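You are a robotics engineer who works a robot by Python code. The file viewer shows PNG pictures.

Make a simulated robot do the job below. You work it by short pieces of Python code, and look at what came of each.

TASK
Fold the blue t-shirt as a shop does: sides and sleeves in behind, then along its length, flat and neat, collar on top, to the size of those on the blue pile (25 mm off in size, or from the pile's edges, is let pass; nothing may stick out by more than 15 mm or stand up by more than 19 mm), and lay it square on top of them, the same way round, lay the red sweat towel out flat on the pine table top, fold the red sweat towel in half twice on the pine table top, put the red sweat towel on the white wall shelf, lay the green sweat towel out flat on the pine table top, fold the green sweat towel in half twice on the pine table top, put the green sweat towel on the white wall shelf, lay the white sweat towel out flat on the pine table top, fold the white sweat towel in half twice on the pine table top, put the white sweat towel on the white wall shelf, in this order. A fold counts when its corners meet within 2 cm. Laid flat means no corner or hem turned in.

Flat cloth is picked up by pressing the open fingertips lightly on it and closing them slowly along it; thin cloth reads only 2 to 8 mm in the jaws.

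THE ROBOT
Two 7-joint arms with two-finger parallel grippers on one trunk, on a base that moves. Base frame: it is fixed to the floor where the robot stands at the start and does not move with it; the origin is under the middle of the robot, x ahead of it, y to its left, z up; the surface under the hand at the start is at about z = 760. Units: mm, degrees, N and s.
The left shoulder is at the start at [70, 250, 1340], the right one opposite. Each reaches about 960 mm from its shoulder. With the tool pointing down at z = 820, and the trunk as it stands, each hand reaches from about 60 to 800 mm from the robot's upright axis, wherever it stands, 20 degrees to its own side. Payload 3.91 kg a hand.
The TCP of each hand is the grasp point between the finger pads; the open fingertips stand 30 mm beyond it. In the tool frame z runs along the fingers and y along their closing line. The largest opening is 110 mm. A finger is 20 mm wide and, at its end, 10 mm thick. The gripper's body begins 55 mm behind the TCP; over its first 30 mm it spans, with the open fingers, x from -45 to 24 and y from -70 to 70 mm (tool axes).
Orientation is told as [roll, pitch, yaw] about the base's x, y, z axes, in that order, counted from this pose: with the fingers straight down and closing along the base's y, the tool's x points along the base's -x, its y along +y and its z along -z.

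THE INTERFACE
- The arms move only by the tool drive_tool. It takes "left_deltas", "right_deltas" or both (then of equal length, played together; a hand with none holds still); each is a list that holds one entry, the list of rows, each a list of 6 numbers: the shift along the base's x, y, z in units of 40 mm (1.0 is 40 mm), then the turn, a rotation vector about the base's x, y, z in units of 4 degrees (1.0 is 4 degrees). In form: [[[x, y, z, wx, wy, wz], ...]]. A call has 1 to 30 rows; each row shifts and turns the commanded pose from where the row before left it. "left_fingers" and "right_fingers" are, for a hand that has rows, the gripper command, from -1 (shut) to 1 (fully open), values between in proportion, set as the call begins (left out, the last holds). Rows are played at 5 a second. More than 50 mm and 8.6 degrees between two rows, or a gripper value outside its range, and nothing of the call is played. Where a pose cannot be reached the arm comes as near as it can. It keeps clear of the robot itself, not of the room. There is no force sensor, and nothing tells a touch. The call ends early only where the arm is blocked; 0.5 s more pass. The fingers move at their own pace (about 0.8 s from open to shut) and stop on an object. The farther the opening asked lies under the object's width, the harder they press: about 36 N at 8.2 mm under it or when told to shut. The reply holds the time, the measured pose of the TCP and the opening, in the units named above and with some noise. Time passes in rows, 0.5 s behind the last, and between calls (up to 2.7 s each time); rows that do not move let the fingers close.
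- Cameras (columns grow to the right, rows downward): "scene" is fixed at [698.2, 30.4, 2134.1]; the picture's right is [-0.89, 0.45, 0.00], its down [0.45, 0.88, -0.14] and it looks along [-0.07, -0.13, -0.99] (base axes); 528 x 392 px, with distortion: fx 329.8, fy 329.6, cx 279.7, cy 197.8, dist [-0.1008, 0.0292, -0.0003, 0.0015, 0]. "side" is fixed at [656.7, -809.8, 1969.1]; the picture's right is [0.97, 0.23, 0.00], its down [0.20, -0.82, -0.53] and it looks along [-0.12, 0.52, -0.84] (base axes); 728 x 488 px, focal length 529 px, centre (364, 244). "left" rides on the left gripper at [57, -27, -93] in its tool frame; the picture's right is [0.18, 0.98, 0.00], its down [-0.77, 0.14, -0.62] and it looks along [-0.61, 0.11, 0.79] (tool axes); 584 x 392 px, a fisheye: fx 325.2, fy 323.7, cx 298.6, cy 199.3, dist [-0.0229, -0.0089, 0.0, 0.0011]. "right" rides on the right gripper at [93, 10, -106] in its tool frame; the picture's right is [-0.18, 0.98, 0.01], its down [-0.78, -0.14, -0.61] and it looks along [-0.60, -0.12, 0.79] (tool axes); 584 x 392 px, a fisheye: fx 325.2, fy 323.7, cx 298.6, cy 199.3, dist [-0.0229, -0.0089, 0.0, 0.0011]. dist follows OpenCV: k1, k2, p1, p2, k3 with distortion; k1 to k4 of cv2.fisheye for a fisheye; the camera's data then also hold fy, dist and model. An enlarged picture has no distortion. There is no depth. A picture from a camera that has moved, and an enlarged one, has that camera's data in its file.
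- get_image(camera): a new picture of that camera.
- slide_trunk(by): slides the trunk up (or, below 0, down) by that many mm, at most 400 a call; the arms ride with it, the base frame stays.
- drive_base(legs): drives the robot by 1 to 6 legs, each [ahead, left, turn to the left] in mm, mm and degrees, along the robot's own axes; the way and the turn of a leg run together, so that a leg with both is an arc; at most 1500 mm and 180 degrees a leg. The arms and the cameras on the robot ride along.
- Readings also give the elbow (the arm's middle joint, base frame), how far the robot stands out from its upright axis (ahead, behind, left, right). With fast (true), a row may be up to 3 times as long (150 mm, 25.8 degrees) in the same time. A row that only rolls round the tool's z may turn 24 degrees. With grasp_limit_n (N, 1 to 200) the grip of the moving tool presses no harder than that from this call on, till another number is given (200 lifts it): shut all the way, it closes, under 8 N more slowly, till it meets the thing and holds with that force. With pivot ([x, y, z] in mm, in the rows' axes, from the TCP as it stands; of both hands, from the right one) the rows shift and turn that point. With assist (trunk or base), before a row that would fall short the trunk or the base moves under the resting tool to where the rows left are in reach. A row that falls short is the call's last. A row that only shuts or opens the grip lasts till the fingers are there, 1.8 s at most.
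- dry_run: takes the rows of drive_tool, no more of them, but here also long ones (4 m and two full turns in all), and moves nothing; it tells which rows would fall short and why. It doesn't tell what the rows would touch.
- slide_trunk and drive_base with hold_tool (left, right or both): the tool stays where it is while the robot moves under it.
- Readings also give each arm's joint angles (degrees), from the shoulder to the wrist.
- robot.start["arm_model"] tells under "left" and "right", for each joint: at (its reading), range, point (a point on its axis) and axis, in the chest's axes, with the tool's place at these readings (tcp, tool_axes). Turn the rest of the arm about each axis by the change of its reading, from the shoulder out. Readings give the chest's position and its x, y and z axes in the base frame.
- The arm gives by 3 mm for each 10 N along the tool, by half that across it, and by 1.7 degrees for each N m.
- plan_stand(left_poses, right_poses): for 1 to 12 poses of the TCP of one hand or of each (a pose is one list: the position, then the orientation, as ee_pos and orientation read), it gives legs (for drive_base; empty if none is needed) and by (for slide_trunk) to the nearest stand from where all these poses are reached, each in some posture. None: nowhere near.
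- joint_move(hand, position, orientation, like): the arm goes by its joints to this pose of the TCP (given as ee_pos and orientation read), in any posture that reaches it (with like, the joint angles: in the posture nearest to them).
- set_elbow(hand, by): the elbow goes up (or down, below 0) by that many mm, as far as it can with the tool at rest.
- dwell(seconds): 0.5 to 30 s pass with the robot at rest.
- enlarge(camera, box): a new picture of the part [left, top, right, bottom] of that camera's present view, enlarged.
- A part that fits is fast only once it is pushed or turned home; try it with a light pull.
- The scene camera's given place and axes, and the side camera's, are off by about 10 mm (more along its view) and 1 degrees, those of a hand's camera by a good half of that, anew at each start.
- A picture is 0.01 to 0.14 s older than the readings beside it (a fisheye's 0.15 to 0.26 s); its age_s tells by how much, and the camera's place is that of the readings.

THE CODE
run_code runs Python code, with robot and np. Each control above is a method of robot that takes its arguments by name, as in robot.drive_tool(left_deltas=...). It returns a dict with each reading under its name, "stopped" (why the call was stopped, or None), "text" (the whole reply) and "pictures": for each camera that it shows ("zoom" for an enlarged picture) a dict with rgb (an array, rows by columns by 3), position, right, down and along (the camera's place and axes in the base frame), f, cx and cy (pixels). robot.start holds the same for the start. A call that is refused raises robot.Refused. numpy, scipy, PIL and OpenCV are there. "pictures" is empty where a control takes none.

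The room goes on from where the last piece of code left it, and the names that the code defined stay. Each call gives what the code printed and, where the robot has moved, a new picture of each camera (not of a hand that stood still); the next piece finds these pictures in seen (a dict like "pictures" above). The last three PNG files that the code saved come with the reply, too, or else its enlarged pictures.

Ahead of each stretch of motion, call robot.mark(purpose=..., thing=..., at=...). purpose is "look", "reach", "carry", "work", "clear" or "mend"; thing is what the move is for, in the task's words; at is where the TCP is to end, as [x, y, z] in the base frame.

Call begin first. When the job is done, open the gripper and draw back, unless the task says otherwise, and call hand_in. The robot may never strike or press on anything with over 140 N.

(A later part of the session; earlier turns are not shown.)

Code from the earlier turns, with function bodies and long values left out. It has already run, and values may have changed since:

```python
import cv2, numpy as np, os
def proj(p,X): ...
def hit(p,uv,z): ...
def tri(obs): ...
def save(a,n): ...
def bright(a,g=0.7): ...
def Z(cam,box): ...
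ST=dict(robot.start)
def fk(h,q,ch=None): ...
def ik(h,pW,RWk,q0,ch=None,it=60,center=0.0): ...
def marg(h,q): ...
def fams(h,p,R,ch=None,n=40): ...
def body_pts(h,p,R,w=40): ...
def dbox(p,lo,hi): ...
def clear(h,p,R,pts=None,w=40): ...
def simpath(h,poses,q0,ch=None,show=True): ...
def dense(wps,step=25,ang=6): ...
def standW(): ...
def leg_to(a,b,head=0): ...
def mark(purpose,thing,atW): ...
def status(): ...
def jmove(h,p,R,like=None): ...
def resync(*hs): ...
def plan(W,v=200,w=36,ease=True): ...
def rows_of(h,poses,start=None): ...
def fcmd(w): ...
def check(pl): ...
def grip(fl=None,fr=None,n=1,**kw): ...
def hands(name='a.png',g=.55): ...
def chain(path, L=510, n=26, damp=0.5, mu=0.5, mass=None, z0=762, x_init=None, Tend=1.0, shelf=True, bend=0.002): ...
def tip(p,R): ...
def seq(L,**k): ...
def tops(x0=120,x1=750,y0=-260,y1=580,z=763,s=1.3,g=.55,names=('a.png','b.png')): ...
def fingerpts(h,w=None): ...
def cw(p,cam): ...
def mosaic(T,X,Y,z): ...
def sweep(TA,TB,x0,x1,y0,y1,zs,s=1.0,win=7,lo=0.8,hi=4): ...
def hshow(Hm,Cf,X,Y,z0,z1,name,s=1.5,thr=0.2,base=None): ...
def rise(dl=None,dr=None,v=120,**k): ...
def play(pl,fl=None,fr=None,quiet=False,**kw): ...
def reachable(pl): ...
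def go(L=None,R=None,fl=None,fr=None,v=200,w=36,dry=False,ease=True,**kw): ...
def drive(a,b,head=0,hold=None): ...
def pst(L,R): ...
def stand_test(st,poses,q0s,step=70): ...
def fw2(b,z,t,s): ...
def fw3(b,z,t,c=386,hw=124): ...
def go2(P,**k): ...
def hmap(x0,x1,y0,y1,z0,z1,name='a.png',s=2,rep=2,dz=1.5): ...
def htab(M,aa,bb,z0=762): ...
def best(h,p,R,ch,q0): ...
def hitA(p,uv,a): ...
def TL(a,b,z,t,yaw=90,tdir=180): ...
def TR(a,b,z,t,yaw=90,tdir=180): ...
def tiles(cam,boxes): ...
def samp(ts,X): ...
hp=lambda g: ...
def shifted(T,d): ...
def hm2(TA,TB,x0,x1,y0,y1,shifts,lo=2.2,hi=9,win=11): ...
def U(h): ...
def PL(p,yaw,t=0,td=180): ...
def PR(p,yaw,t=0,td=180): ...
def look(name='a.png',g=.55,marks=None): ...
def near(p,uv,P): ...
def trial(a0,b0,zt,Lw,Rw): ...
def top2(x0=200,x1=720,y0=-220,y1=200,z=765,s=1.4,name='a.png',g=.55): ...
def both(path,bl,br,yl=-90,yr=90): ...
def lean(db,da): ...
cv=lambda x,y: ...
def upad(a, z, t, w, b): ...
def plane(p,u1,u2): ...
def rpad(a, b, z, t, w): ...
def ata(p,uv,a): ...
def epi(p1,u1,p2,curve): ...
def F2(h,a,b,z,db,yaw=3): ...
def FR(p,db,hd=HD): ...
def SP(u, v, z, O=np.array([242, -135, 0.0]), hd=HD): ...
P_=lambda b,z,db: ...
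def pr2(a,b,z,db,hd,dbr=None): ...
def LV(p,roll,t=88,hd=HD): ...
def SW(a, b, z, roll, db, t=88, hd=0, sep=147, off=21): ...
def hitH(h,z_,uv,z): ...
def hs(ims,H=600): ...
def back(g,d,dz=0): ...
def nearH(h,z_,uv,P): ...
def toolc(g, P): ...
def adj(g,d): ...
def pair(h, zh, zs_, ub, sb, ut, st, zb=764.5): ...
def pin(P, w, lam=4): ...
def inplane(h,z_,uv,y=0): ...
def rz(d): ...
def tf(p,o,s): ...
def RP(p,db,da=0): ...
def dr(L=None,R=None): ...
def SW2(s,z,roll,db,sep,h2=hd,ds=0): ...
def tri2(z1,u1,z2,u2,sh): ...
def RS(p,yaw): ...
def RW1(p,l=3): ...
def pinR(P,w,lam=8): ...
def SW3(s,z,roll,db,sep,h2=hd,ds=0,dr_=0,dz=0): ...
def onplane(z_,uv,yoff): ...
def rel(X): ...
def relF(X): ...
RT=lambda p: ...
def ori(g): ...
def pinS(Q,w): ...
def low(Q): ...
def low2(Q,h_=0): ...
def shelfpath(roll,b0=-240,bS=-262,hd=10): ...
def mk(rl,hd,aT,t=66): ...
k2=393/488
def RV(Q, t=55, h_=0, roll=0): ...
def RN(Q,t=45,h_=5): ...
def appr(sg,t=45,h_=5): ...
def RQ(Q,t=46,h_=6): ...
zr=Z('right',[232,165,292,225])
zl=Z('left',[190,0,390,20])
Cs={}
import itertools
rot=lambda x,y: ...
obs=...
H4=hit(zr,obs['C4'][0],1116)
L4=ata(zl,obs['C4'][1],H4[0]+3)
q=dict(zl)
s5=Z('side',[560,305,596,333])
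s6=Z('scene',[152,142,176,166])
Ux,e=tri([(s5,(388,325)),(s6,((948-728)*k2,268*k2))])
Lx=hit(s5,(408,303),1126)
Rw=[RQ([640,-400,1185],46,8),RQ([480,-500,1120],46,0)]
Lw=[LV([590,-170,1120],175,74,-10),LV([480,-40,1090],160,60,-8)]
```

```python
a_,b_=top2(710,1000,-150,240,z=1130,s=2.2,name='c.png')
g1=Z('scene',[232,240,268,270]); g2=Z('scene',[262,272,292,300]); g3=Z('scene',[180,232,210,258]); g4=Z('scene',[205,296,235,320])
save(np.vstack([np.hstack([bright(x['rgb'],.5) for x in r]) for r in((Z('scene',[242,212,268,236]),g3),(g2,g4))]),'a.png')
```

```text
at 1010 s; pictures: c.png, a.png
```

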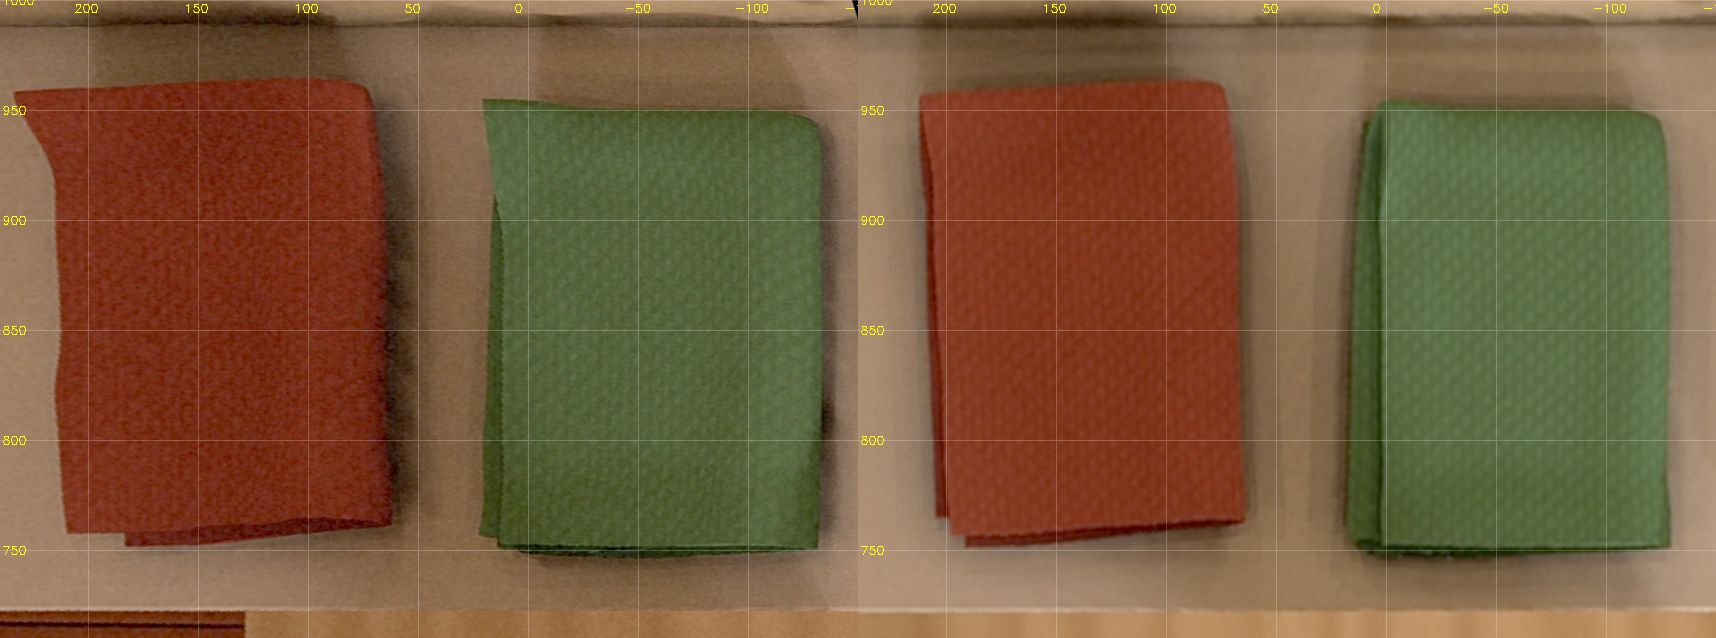

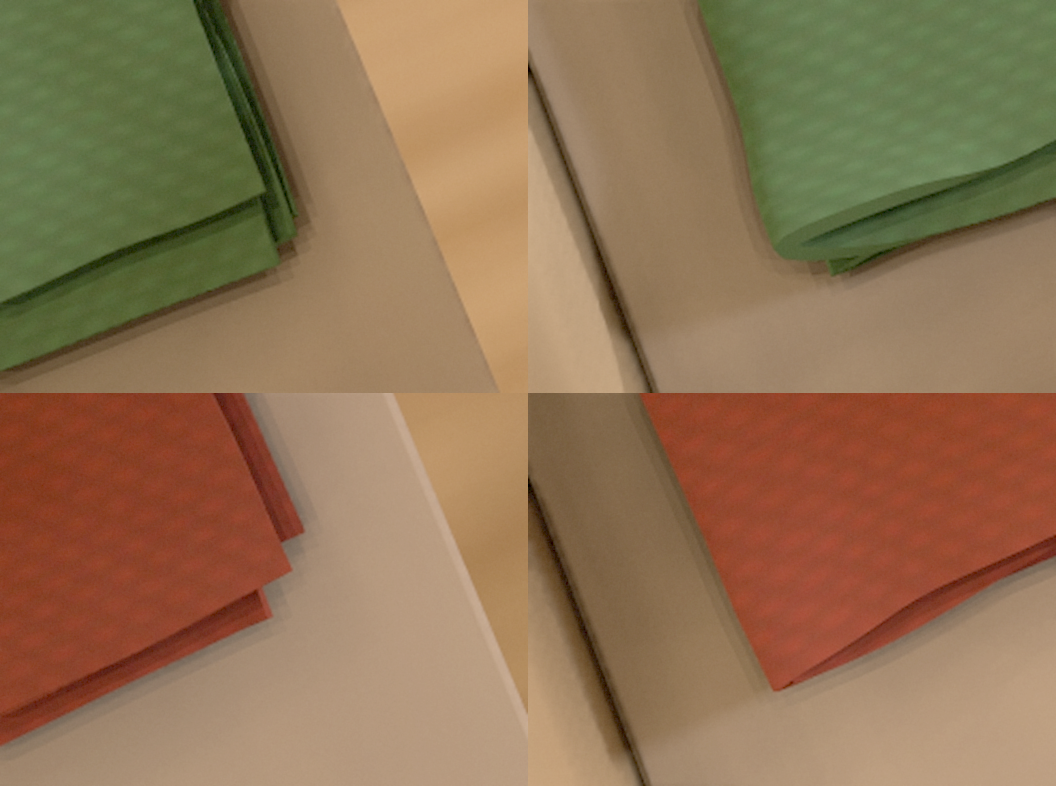

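```python
sc=Z('scene',[270,277,284,289]); sd=Z('side',[498,93,518,109])
print(sc['rgb'].shape,sd['rgb'].shape,sc['position'],sd['position'])
i1=cv2.resize(bright(sc['rgb'],.45),None,fx=2,fy=2,interpolation=cv2.INTER_CUBIC); 
save(i1,'a.png'); save(bright(sd['rgb'],.45),'b.png')
```

```text
(393, 528, 3) (488, 728, 3) [ 702.24   86.47 2130.96] [ 709.05 -764.76 1966.95]
at 1010 s; pictures: a.png, b.png
```

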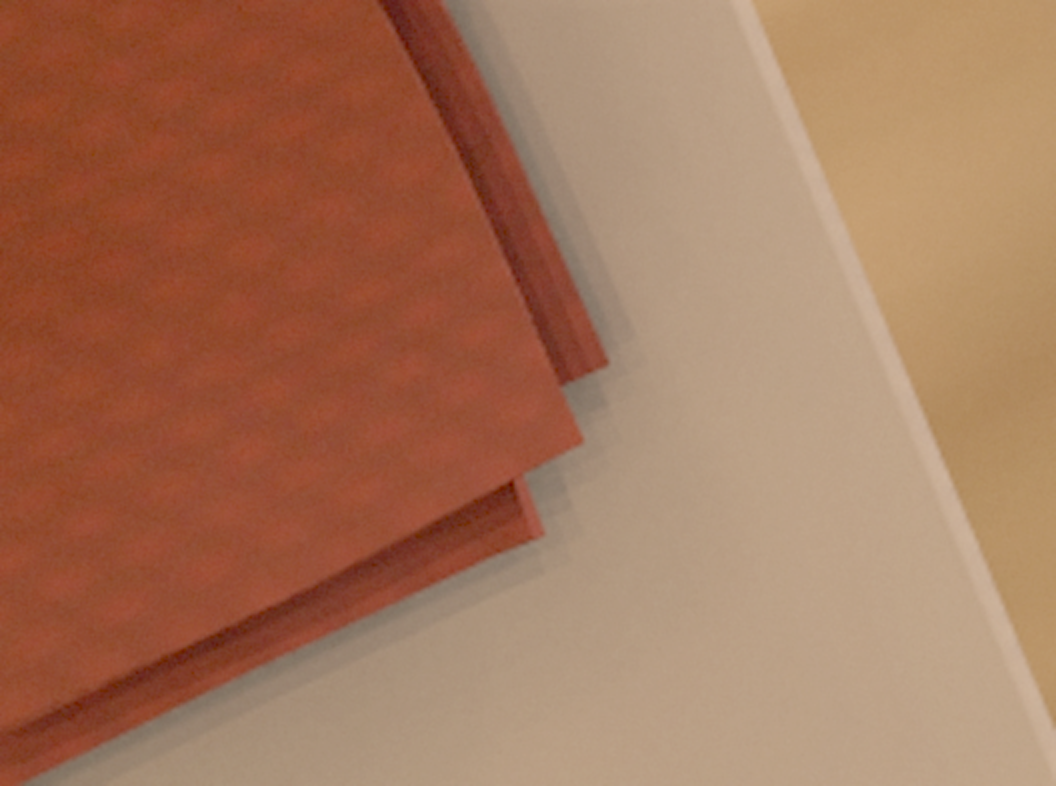

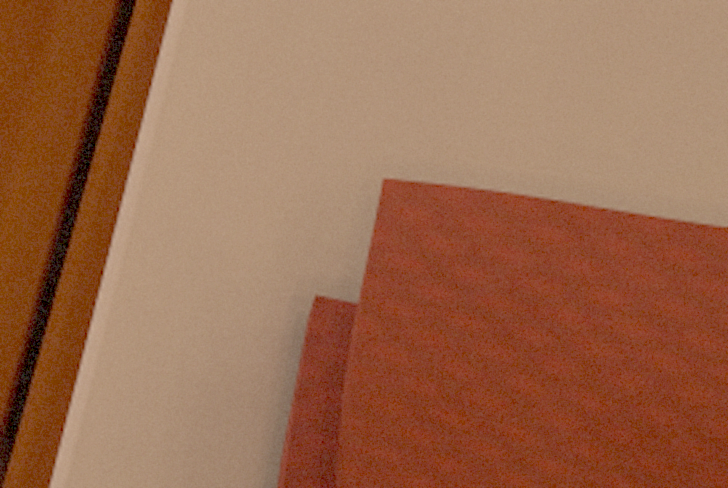

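```python
Bc,e=tri([(sc,(304,182)),(sd,(316,296))]); Tc,e2=tri([(sc,(291.5,219.5)),(sd,(384,179))]); print(Bc,e,Tc,e2)
for dz in(4.5,9):
    for uv in((272,268),(265,270.5)):
        M=hit(sc,uv,Bc[2]+dz); d=M-Bc; print(dz,uv,M,round(np.hypot(*d[:2]),1),round(np.linalg.norm(d),1),'to top',round(np.linalg.norm(M-Tc),1))
print(np.linalg.norm(Tc-Bc))
```

```text
[ 751.98  192.37 1122.02] [array([-1.9,  0.8]), array([-3.1, -0.5])] [ 756.47  196.48 1141.2 ] [array([-1.8,  0.8]), array([-2.9, -0.5])]
4.5 (272, 268) [ 764.68  205.86 1126.52] 18.5 19.1 to top 19.3
4.5 (265, 270.5) [ 766.27  205.76 1126.52] 19.6 20.1 to top 19.9
9 (272, 268) [ 764.4   205.32 1131.02] 17.9 20.1 to top 15.6
9 (265, 270.5) [ 765.98  205.22 1131.02] 19.0 21.0 to top 16.4
20.12798800515962
at 1010 s; pictures: none, as the robot has not moved
```

```python
Rw=[RQ([640,-400,1185],46,8),RQ([500,-500,1130],46,0)]
Lw=[LV([600,-120,1124],180,78,-9),LV([545,40,1128],178,76,-6)]
print(dr(L=Lw,R=Rw))
mark('clear','white sweat towel',Rw[-1][0])
go(L=Lw,R=Rw,v=170,w=30)
w=Z('left',[0,0,584,392]); raw=cw(robot.get_image(camera='left')['pictures']['left'],'left')
ims=[]
for X_ in([757,198,1130.],[752,8,1130.]):
    uv=proj(raw,np.array(X_)); print(uv)
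    ims.append(Z('left',[int(uv[0]-22),int(max(0,uv[1]-22)),int(uv[0]+22),int(max(0,uv[1]-22)+44)]))
zR,zG=ims
save(np.hstack([cv2.rotate(bright(x['rgb'],.45),cv2.ROTATE_90_CLOCKWISE) for x in ims]),'a.png')
```

```text
(9, 'every row is in reach')
left [ 515.97   43.21 1137.7 ] dev [-0.08  0.17 -1.26] 0.2deg w 71.9 q [  79.   74. -124.  122.  -41.  -51. -144.] elb [ 156.  306. 1405.]
right [ 483.48 -497.91 1158.8 ] dev [-1.89  2.09  0.77] 0.2deg w 60.4 q [  77.   48. -105.  133.   20.  -81.  -83.] elb [ 313. -858. 1373.]
t 1012.1 chest z 1439.1
[223.79 191.63]
[245.34  28.71]
at 1012 s; pictures: scene, right, left, side, a.png
```

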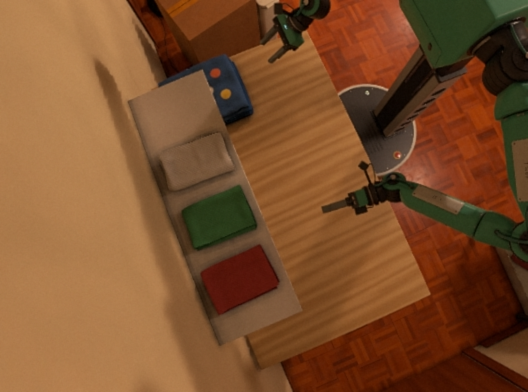

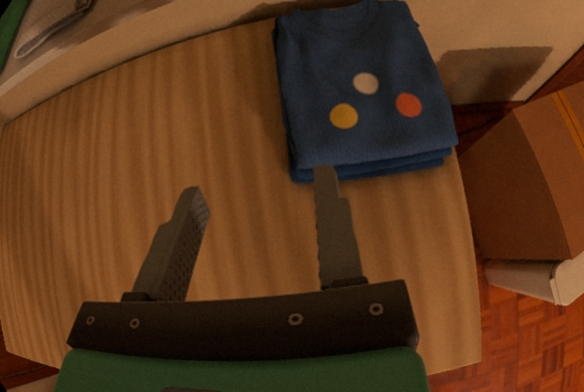

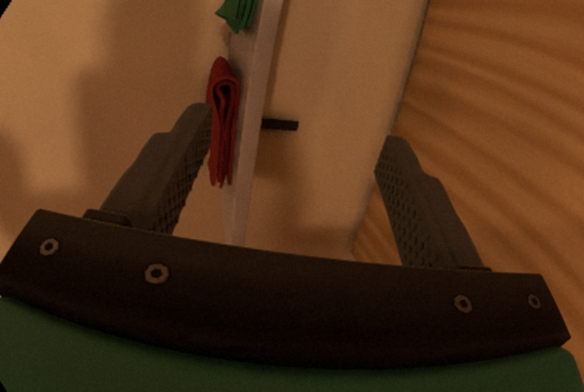

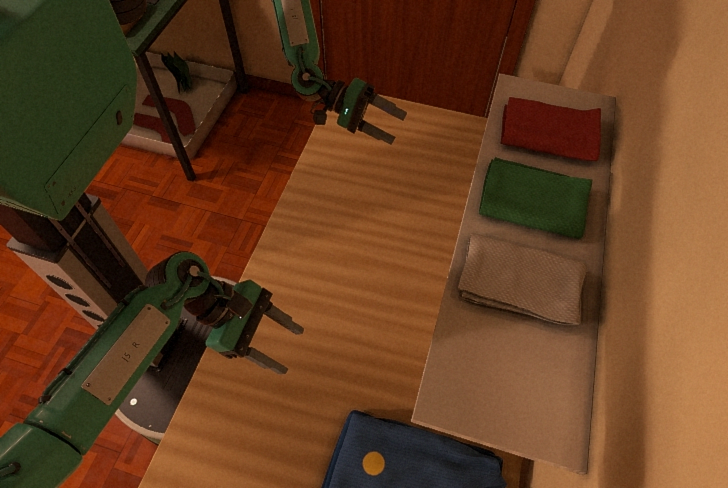

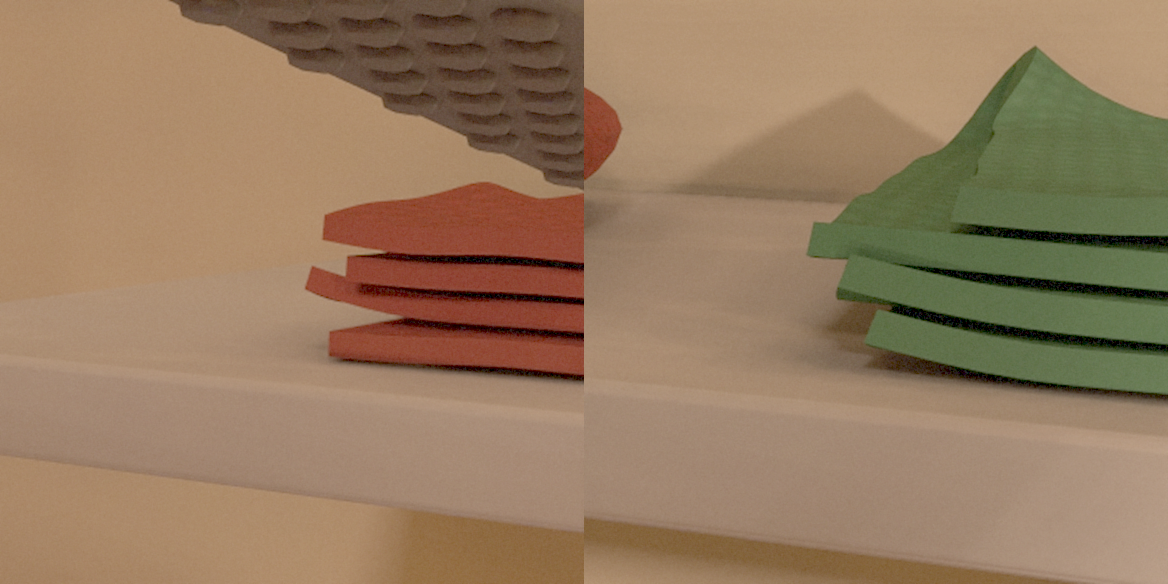

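```python
gs=Z('scene',[249,215,263,228])
save(cv2.resize(bright(gs['rgb'],.45),None,fx=2,fy=2,interpolation=cv2.INTER_CUBIC),'a.png')
def rel3(zh,zs_,obs,zb):
    n0=list(obs)[0]; S0=hit(zs_,obs[n0][0],zb); H0=ata(zh,obs[n0][1],S0[0]); q=dict(zh); q['position']=np.array(zh['position'])+S0-H0
    C={}
    for n,(us,uh) in obs.items():
        C[n],e=tri([(zs_,us),(q,uh)]); print(n,C[n],e)
    for a,b in itertools.combinations(C,2): d=C[a]-C[b]; print(a,b,round(np.hypot(*d[:2]),1),round(np.linalg.norm(d),1))
    return C,q
Cr,qR=rel3(zR,sc,{'bot':((304,182),rot(331,333)),'sec':((272,268),rot(313,267)),'top':((291.5,219.5),rot(325,214))},1122)
for a in(758,762,766,770): print(a,ata(qR,rot(349,256),a))
```

```text
bot [ 751.54  192.37 1122.  ] [array([-0., -0.]), array([ 0., -0.])]
sec [ 764.62  204.88 1131.39] [array([-1.8, -1.3]), array([-0.2,  2.6])]
top [ 755.96  196.68 1141.13] [array([0.8, 0.6]), array([ 0.1, -1.3])]
bot sec 18.1 20.4
bot top 6.2 20.1
sec top 11.9 15.4
758 [ 758.    193.14 1134.31]
762 [ 762.    195.5  1133.93]
766 [ 766.    197.86 1133.56]
770 [ 770.    200.22 1133.19]
at 1012 s; pictures: a.png
```

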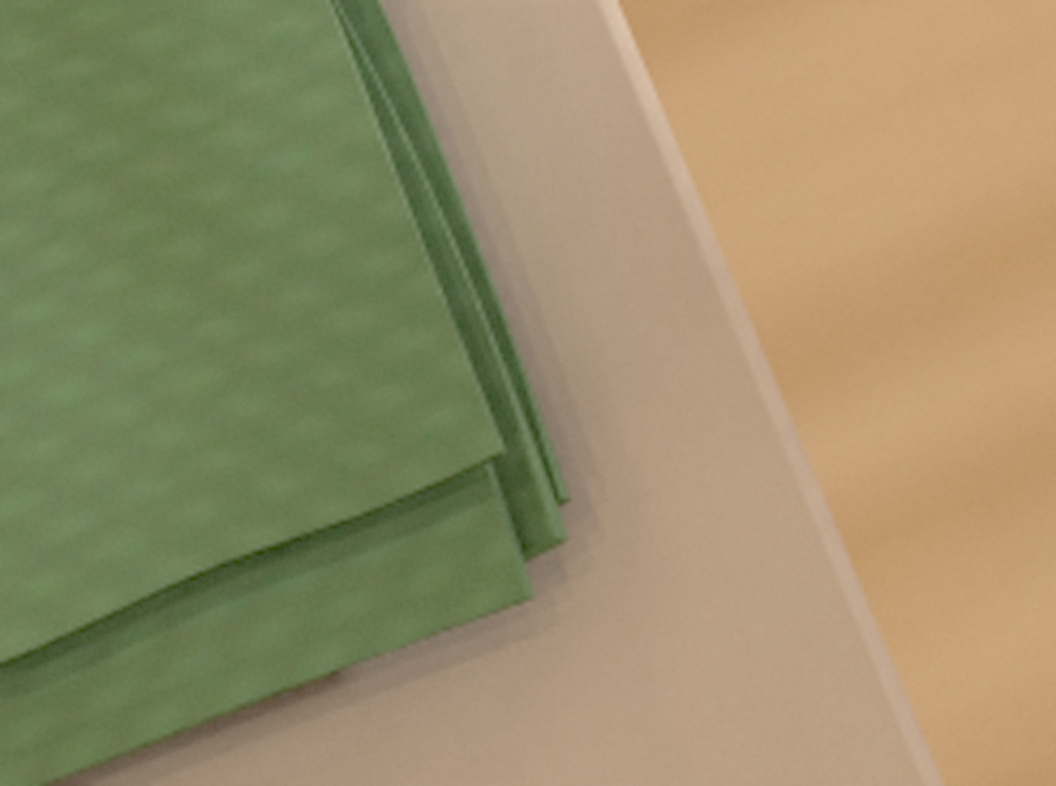

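```python
Cg,qG=rel3(zG,gs,{'bot':((285,250),rot(879-584,312)),'sec':((282,271),rot(851-584,257)),'third':((266,299),rot(814-584,224)),'top':((252,226),rot(960-584,187))},1125)
```

```text
bot [ 748.36    9.28 1125.  ] [array([-0., -0.]), array([-0.,  0.])]
sec [ 750.43   13.71 1131.23] [array([-0.1, -0.2]), array([-0. ,  0.5])]
third [ 755.8    18.56 1134.49] [array([0.6, 1.1]), array([-0. , -2.4])]
top [ 752.28    3.27 1140.44] [array([0.8, 1.8]), array([-0.1, -4.2])]
bot sec 4.9 7.9
bot third 11.9 15.2
bot top 7.2 17.0
sec third 7.2 7.9
sec top 10.6 14.0
third top 15.7 16.8
at 1012 s; pictures: none, as the robot has not moved
```

```python
zr=Z('right',[255,0,475,200]); s1=Z('side',[310,395,520,488]); s2=Z('scene',[150,45,265,135])
save(hs([bright(zr['rgb'],.5),bright(s1['rgb'],.5),bright(s2['rgb'],.5)],520),'a.png')
status()
```

```text
left [ 515.97   43.21 1137.7 ] ori [-75.9    1.9   84.28] w 71.9 q [  79.1   74.5 -124.3  121.8  -41.1  -50.9 -144.2] elb [ 156.17  305.96 1405.  ]
right [ 483.48 -497.91 1158.8 ] ori [   0.3    46.1  -179.72] w 60.4 q [  77.4   47.8 -104.6  132.6   20.1  -81.   -83.1] elb [ 313.26 -858.22 1373.  ]
stand [ -33.68 -324.53   -0.12] chest z 1439.1 t 1012.1 stopped None
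at 1012 s; pictures: a.png
```

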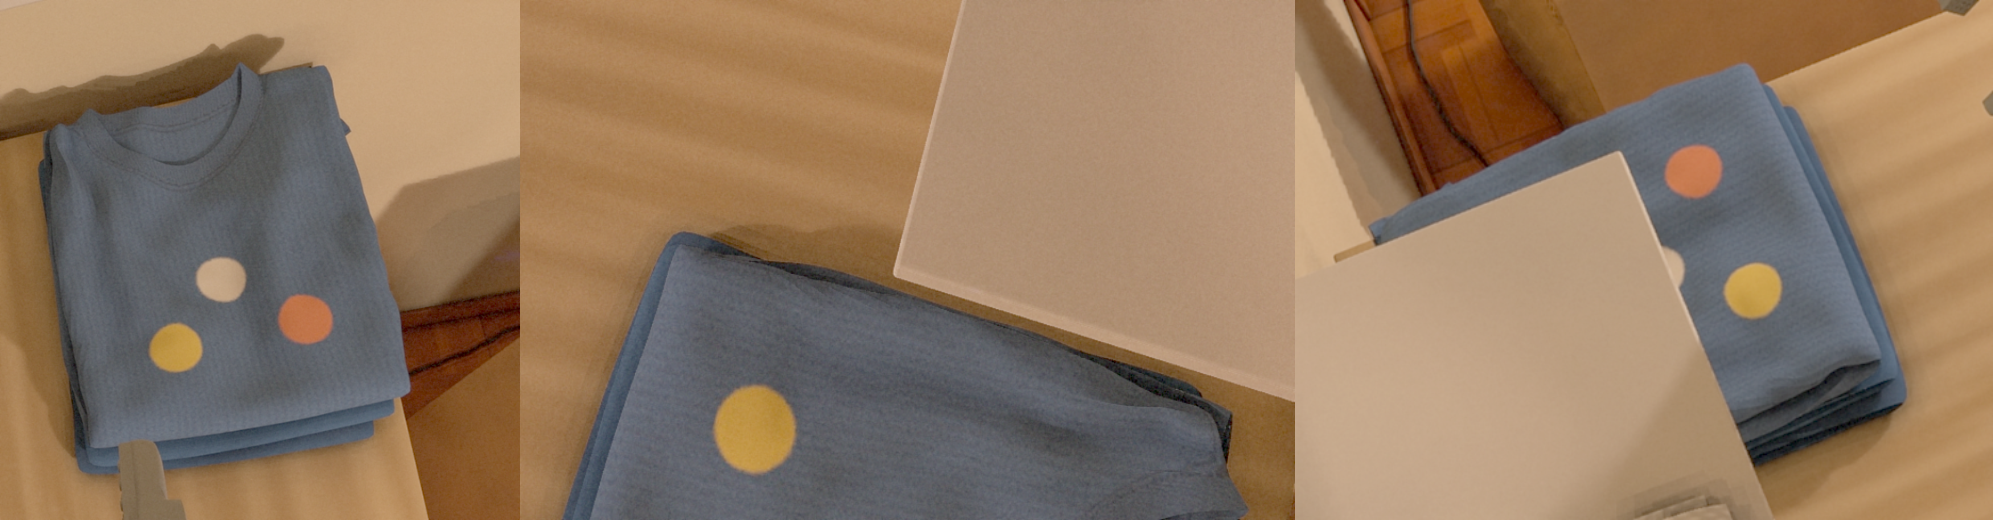

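Request:
hand_in()

```text
Handed in.
```

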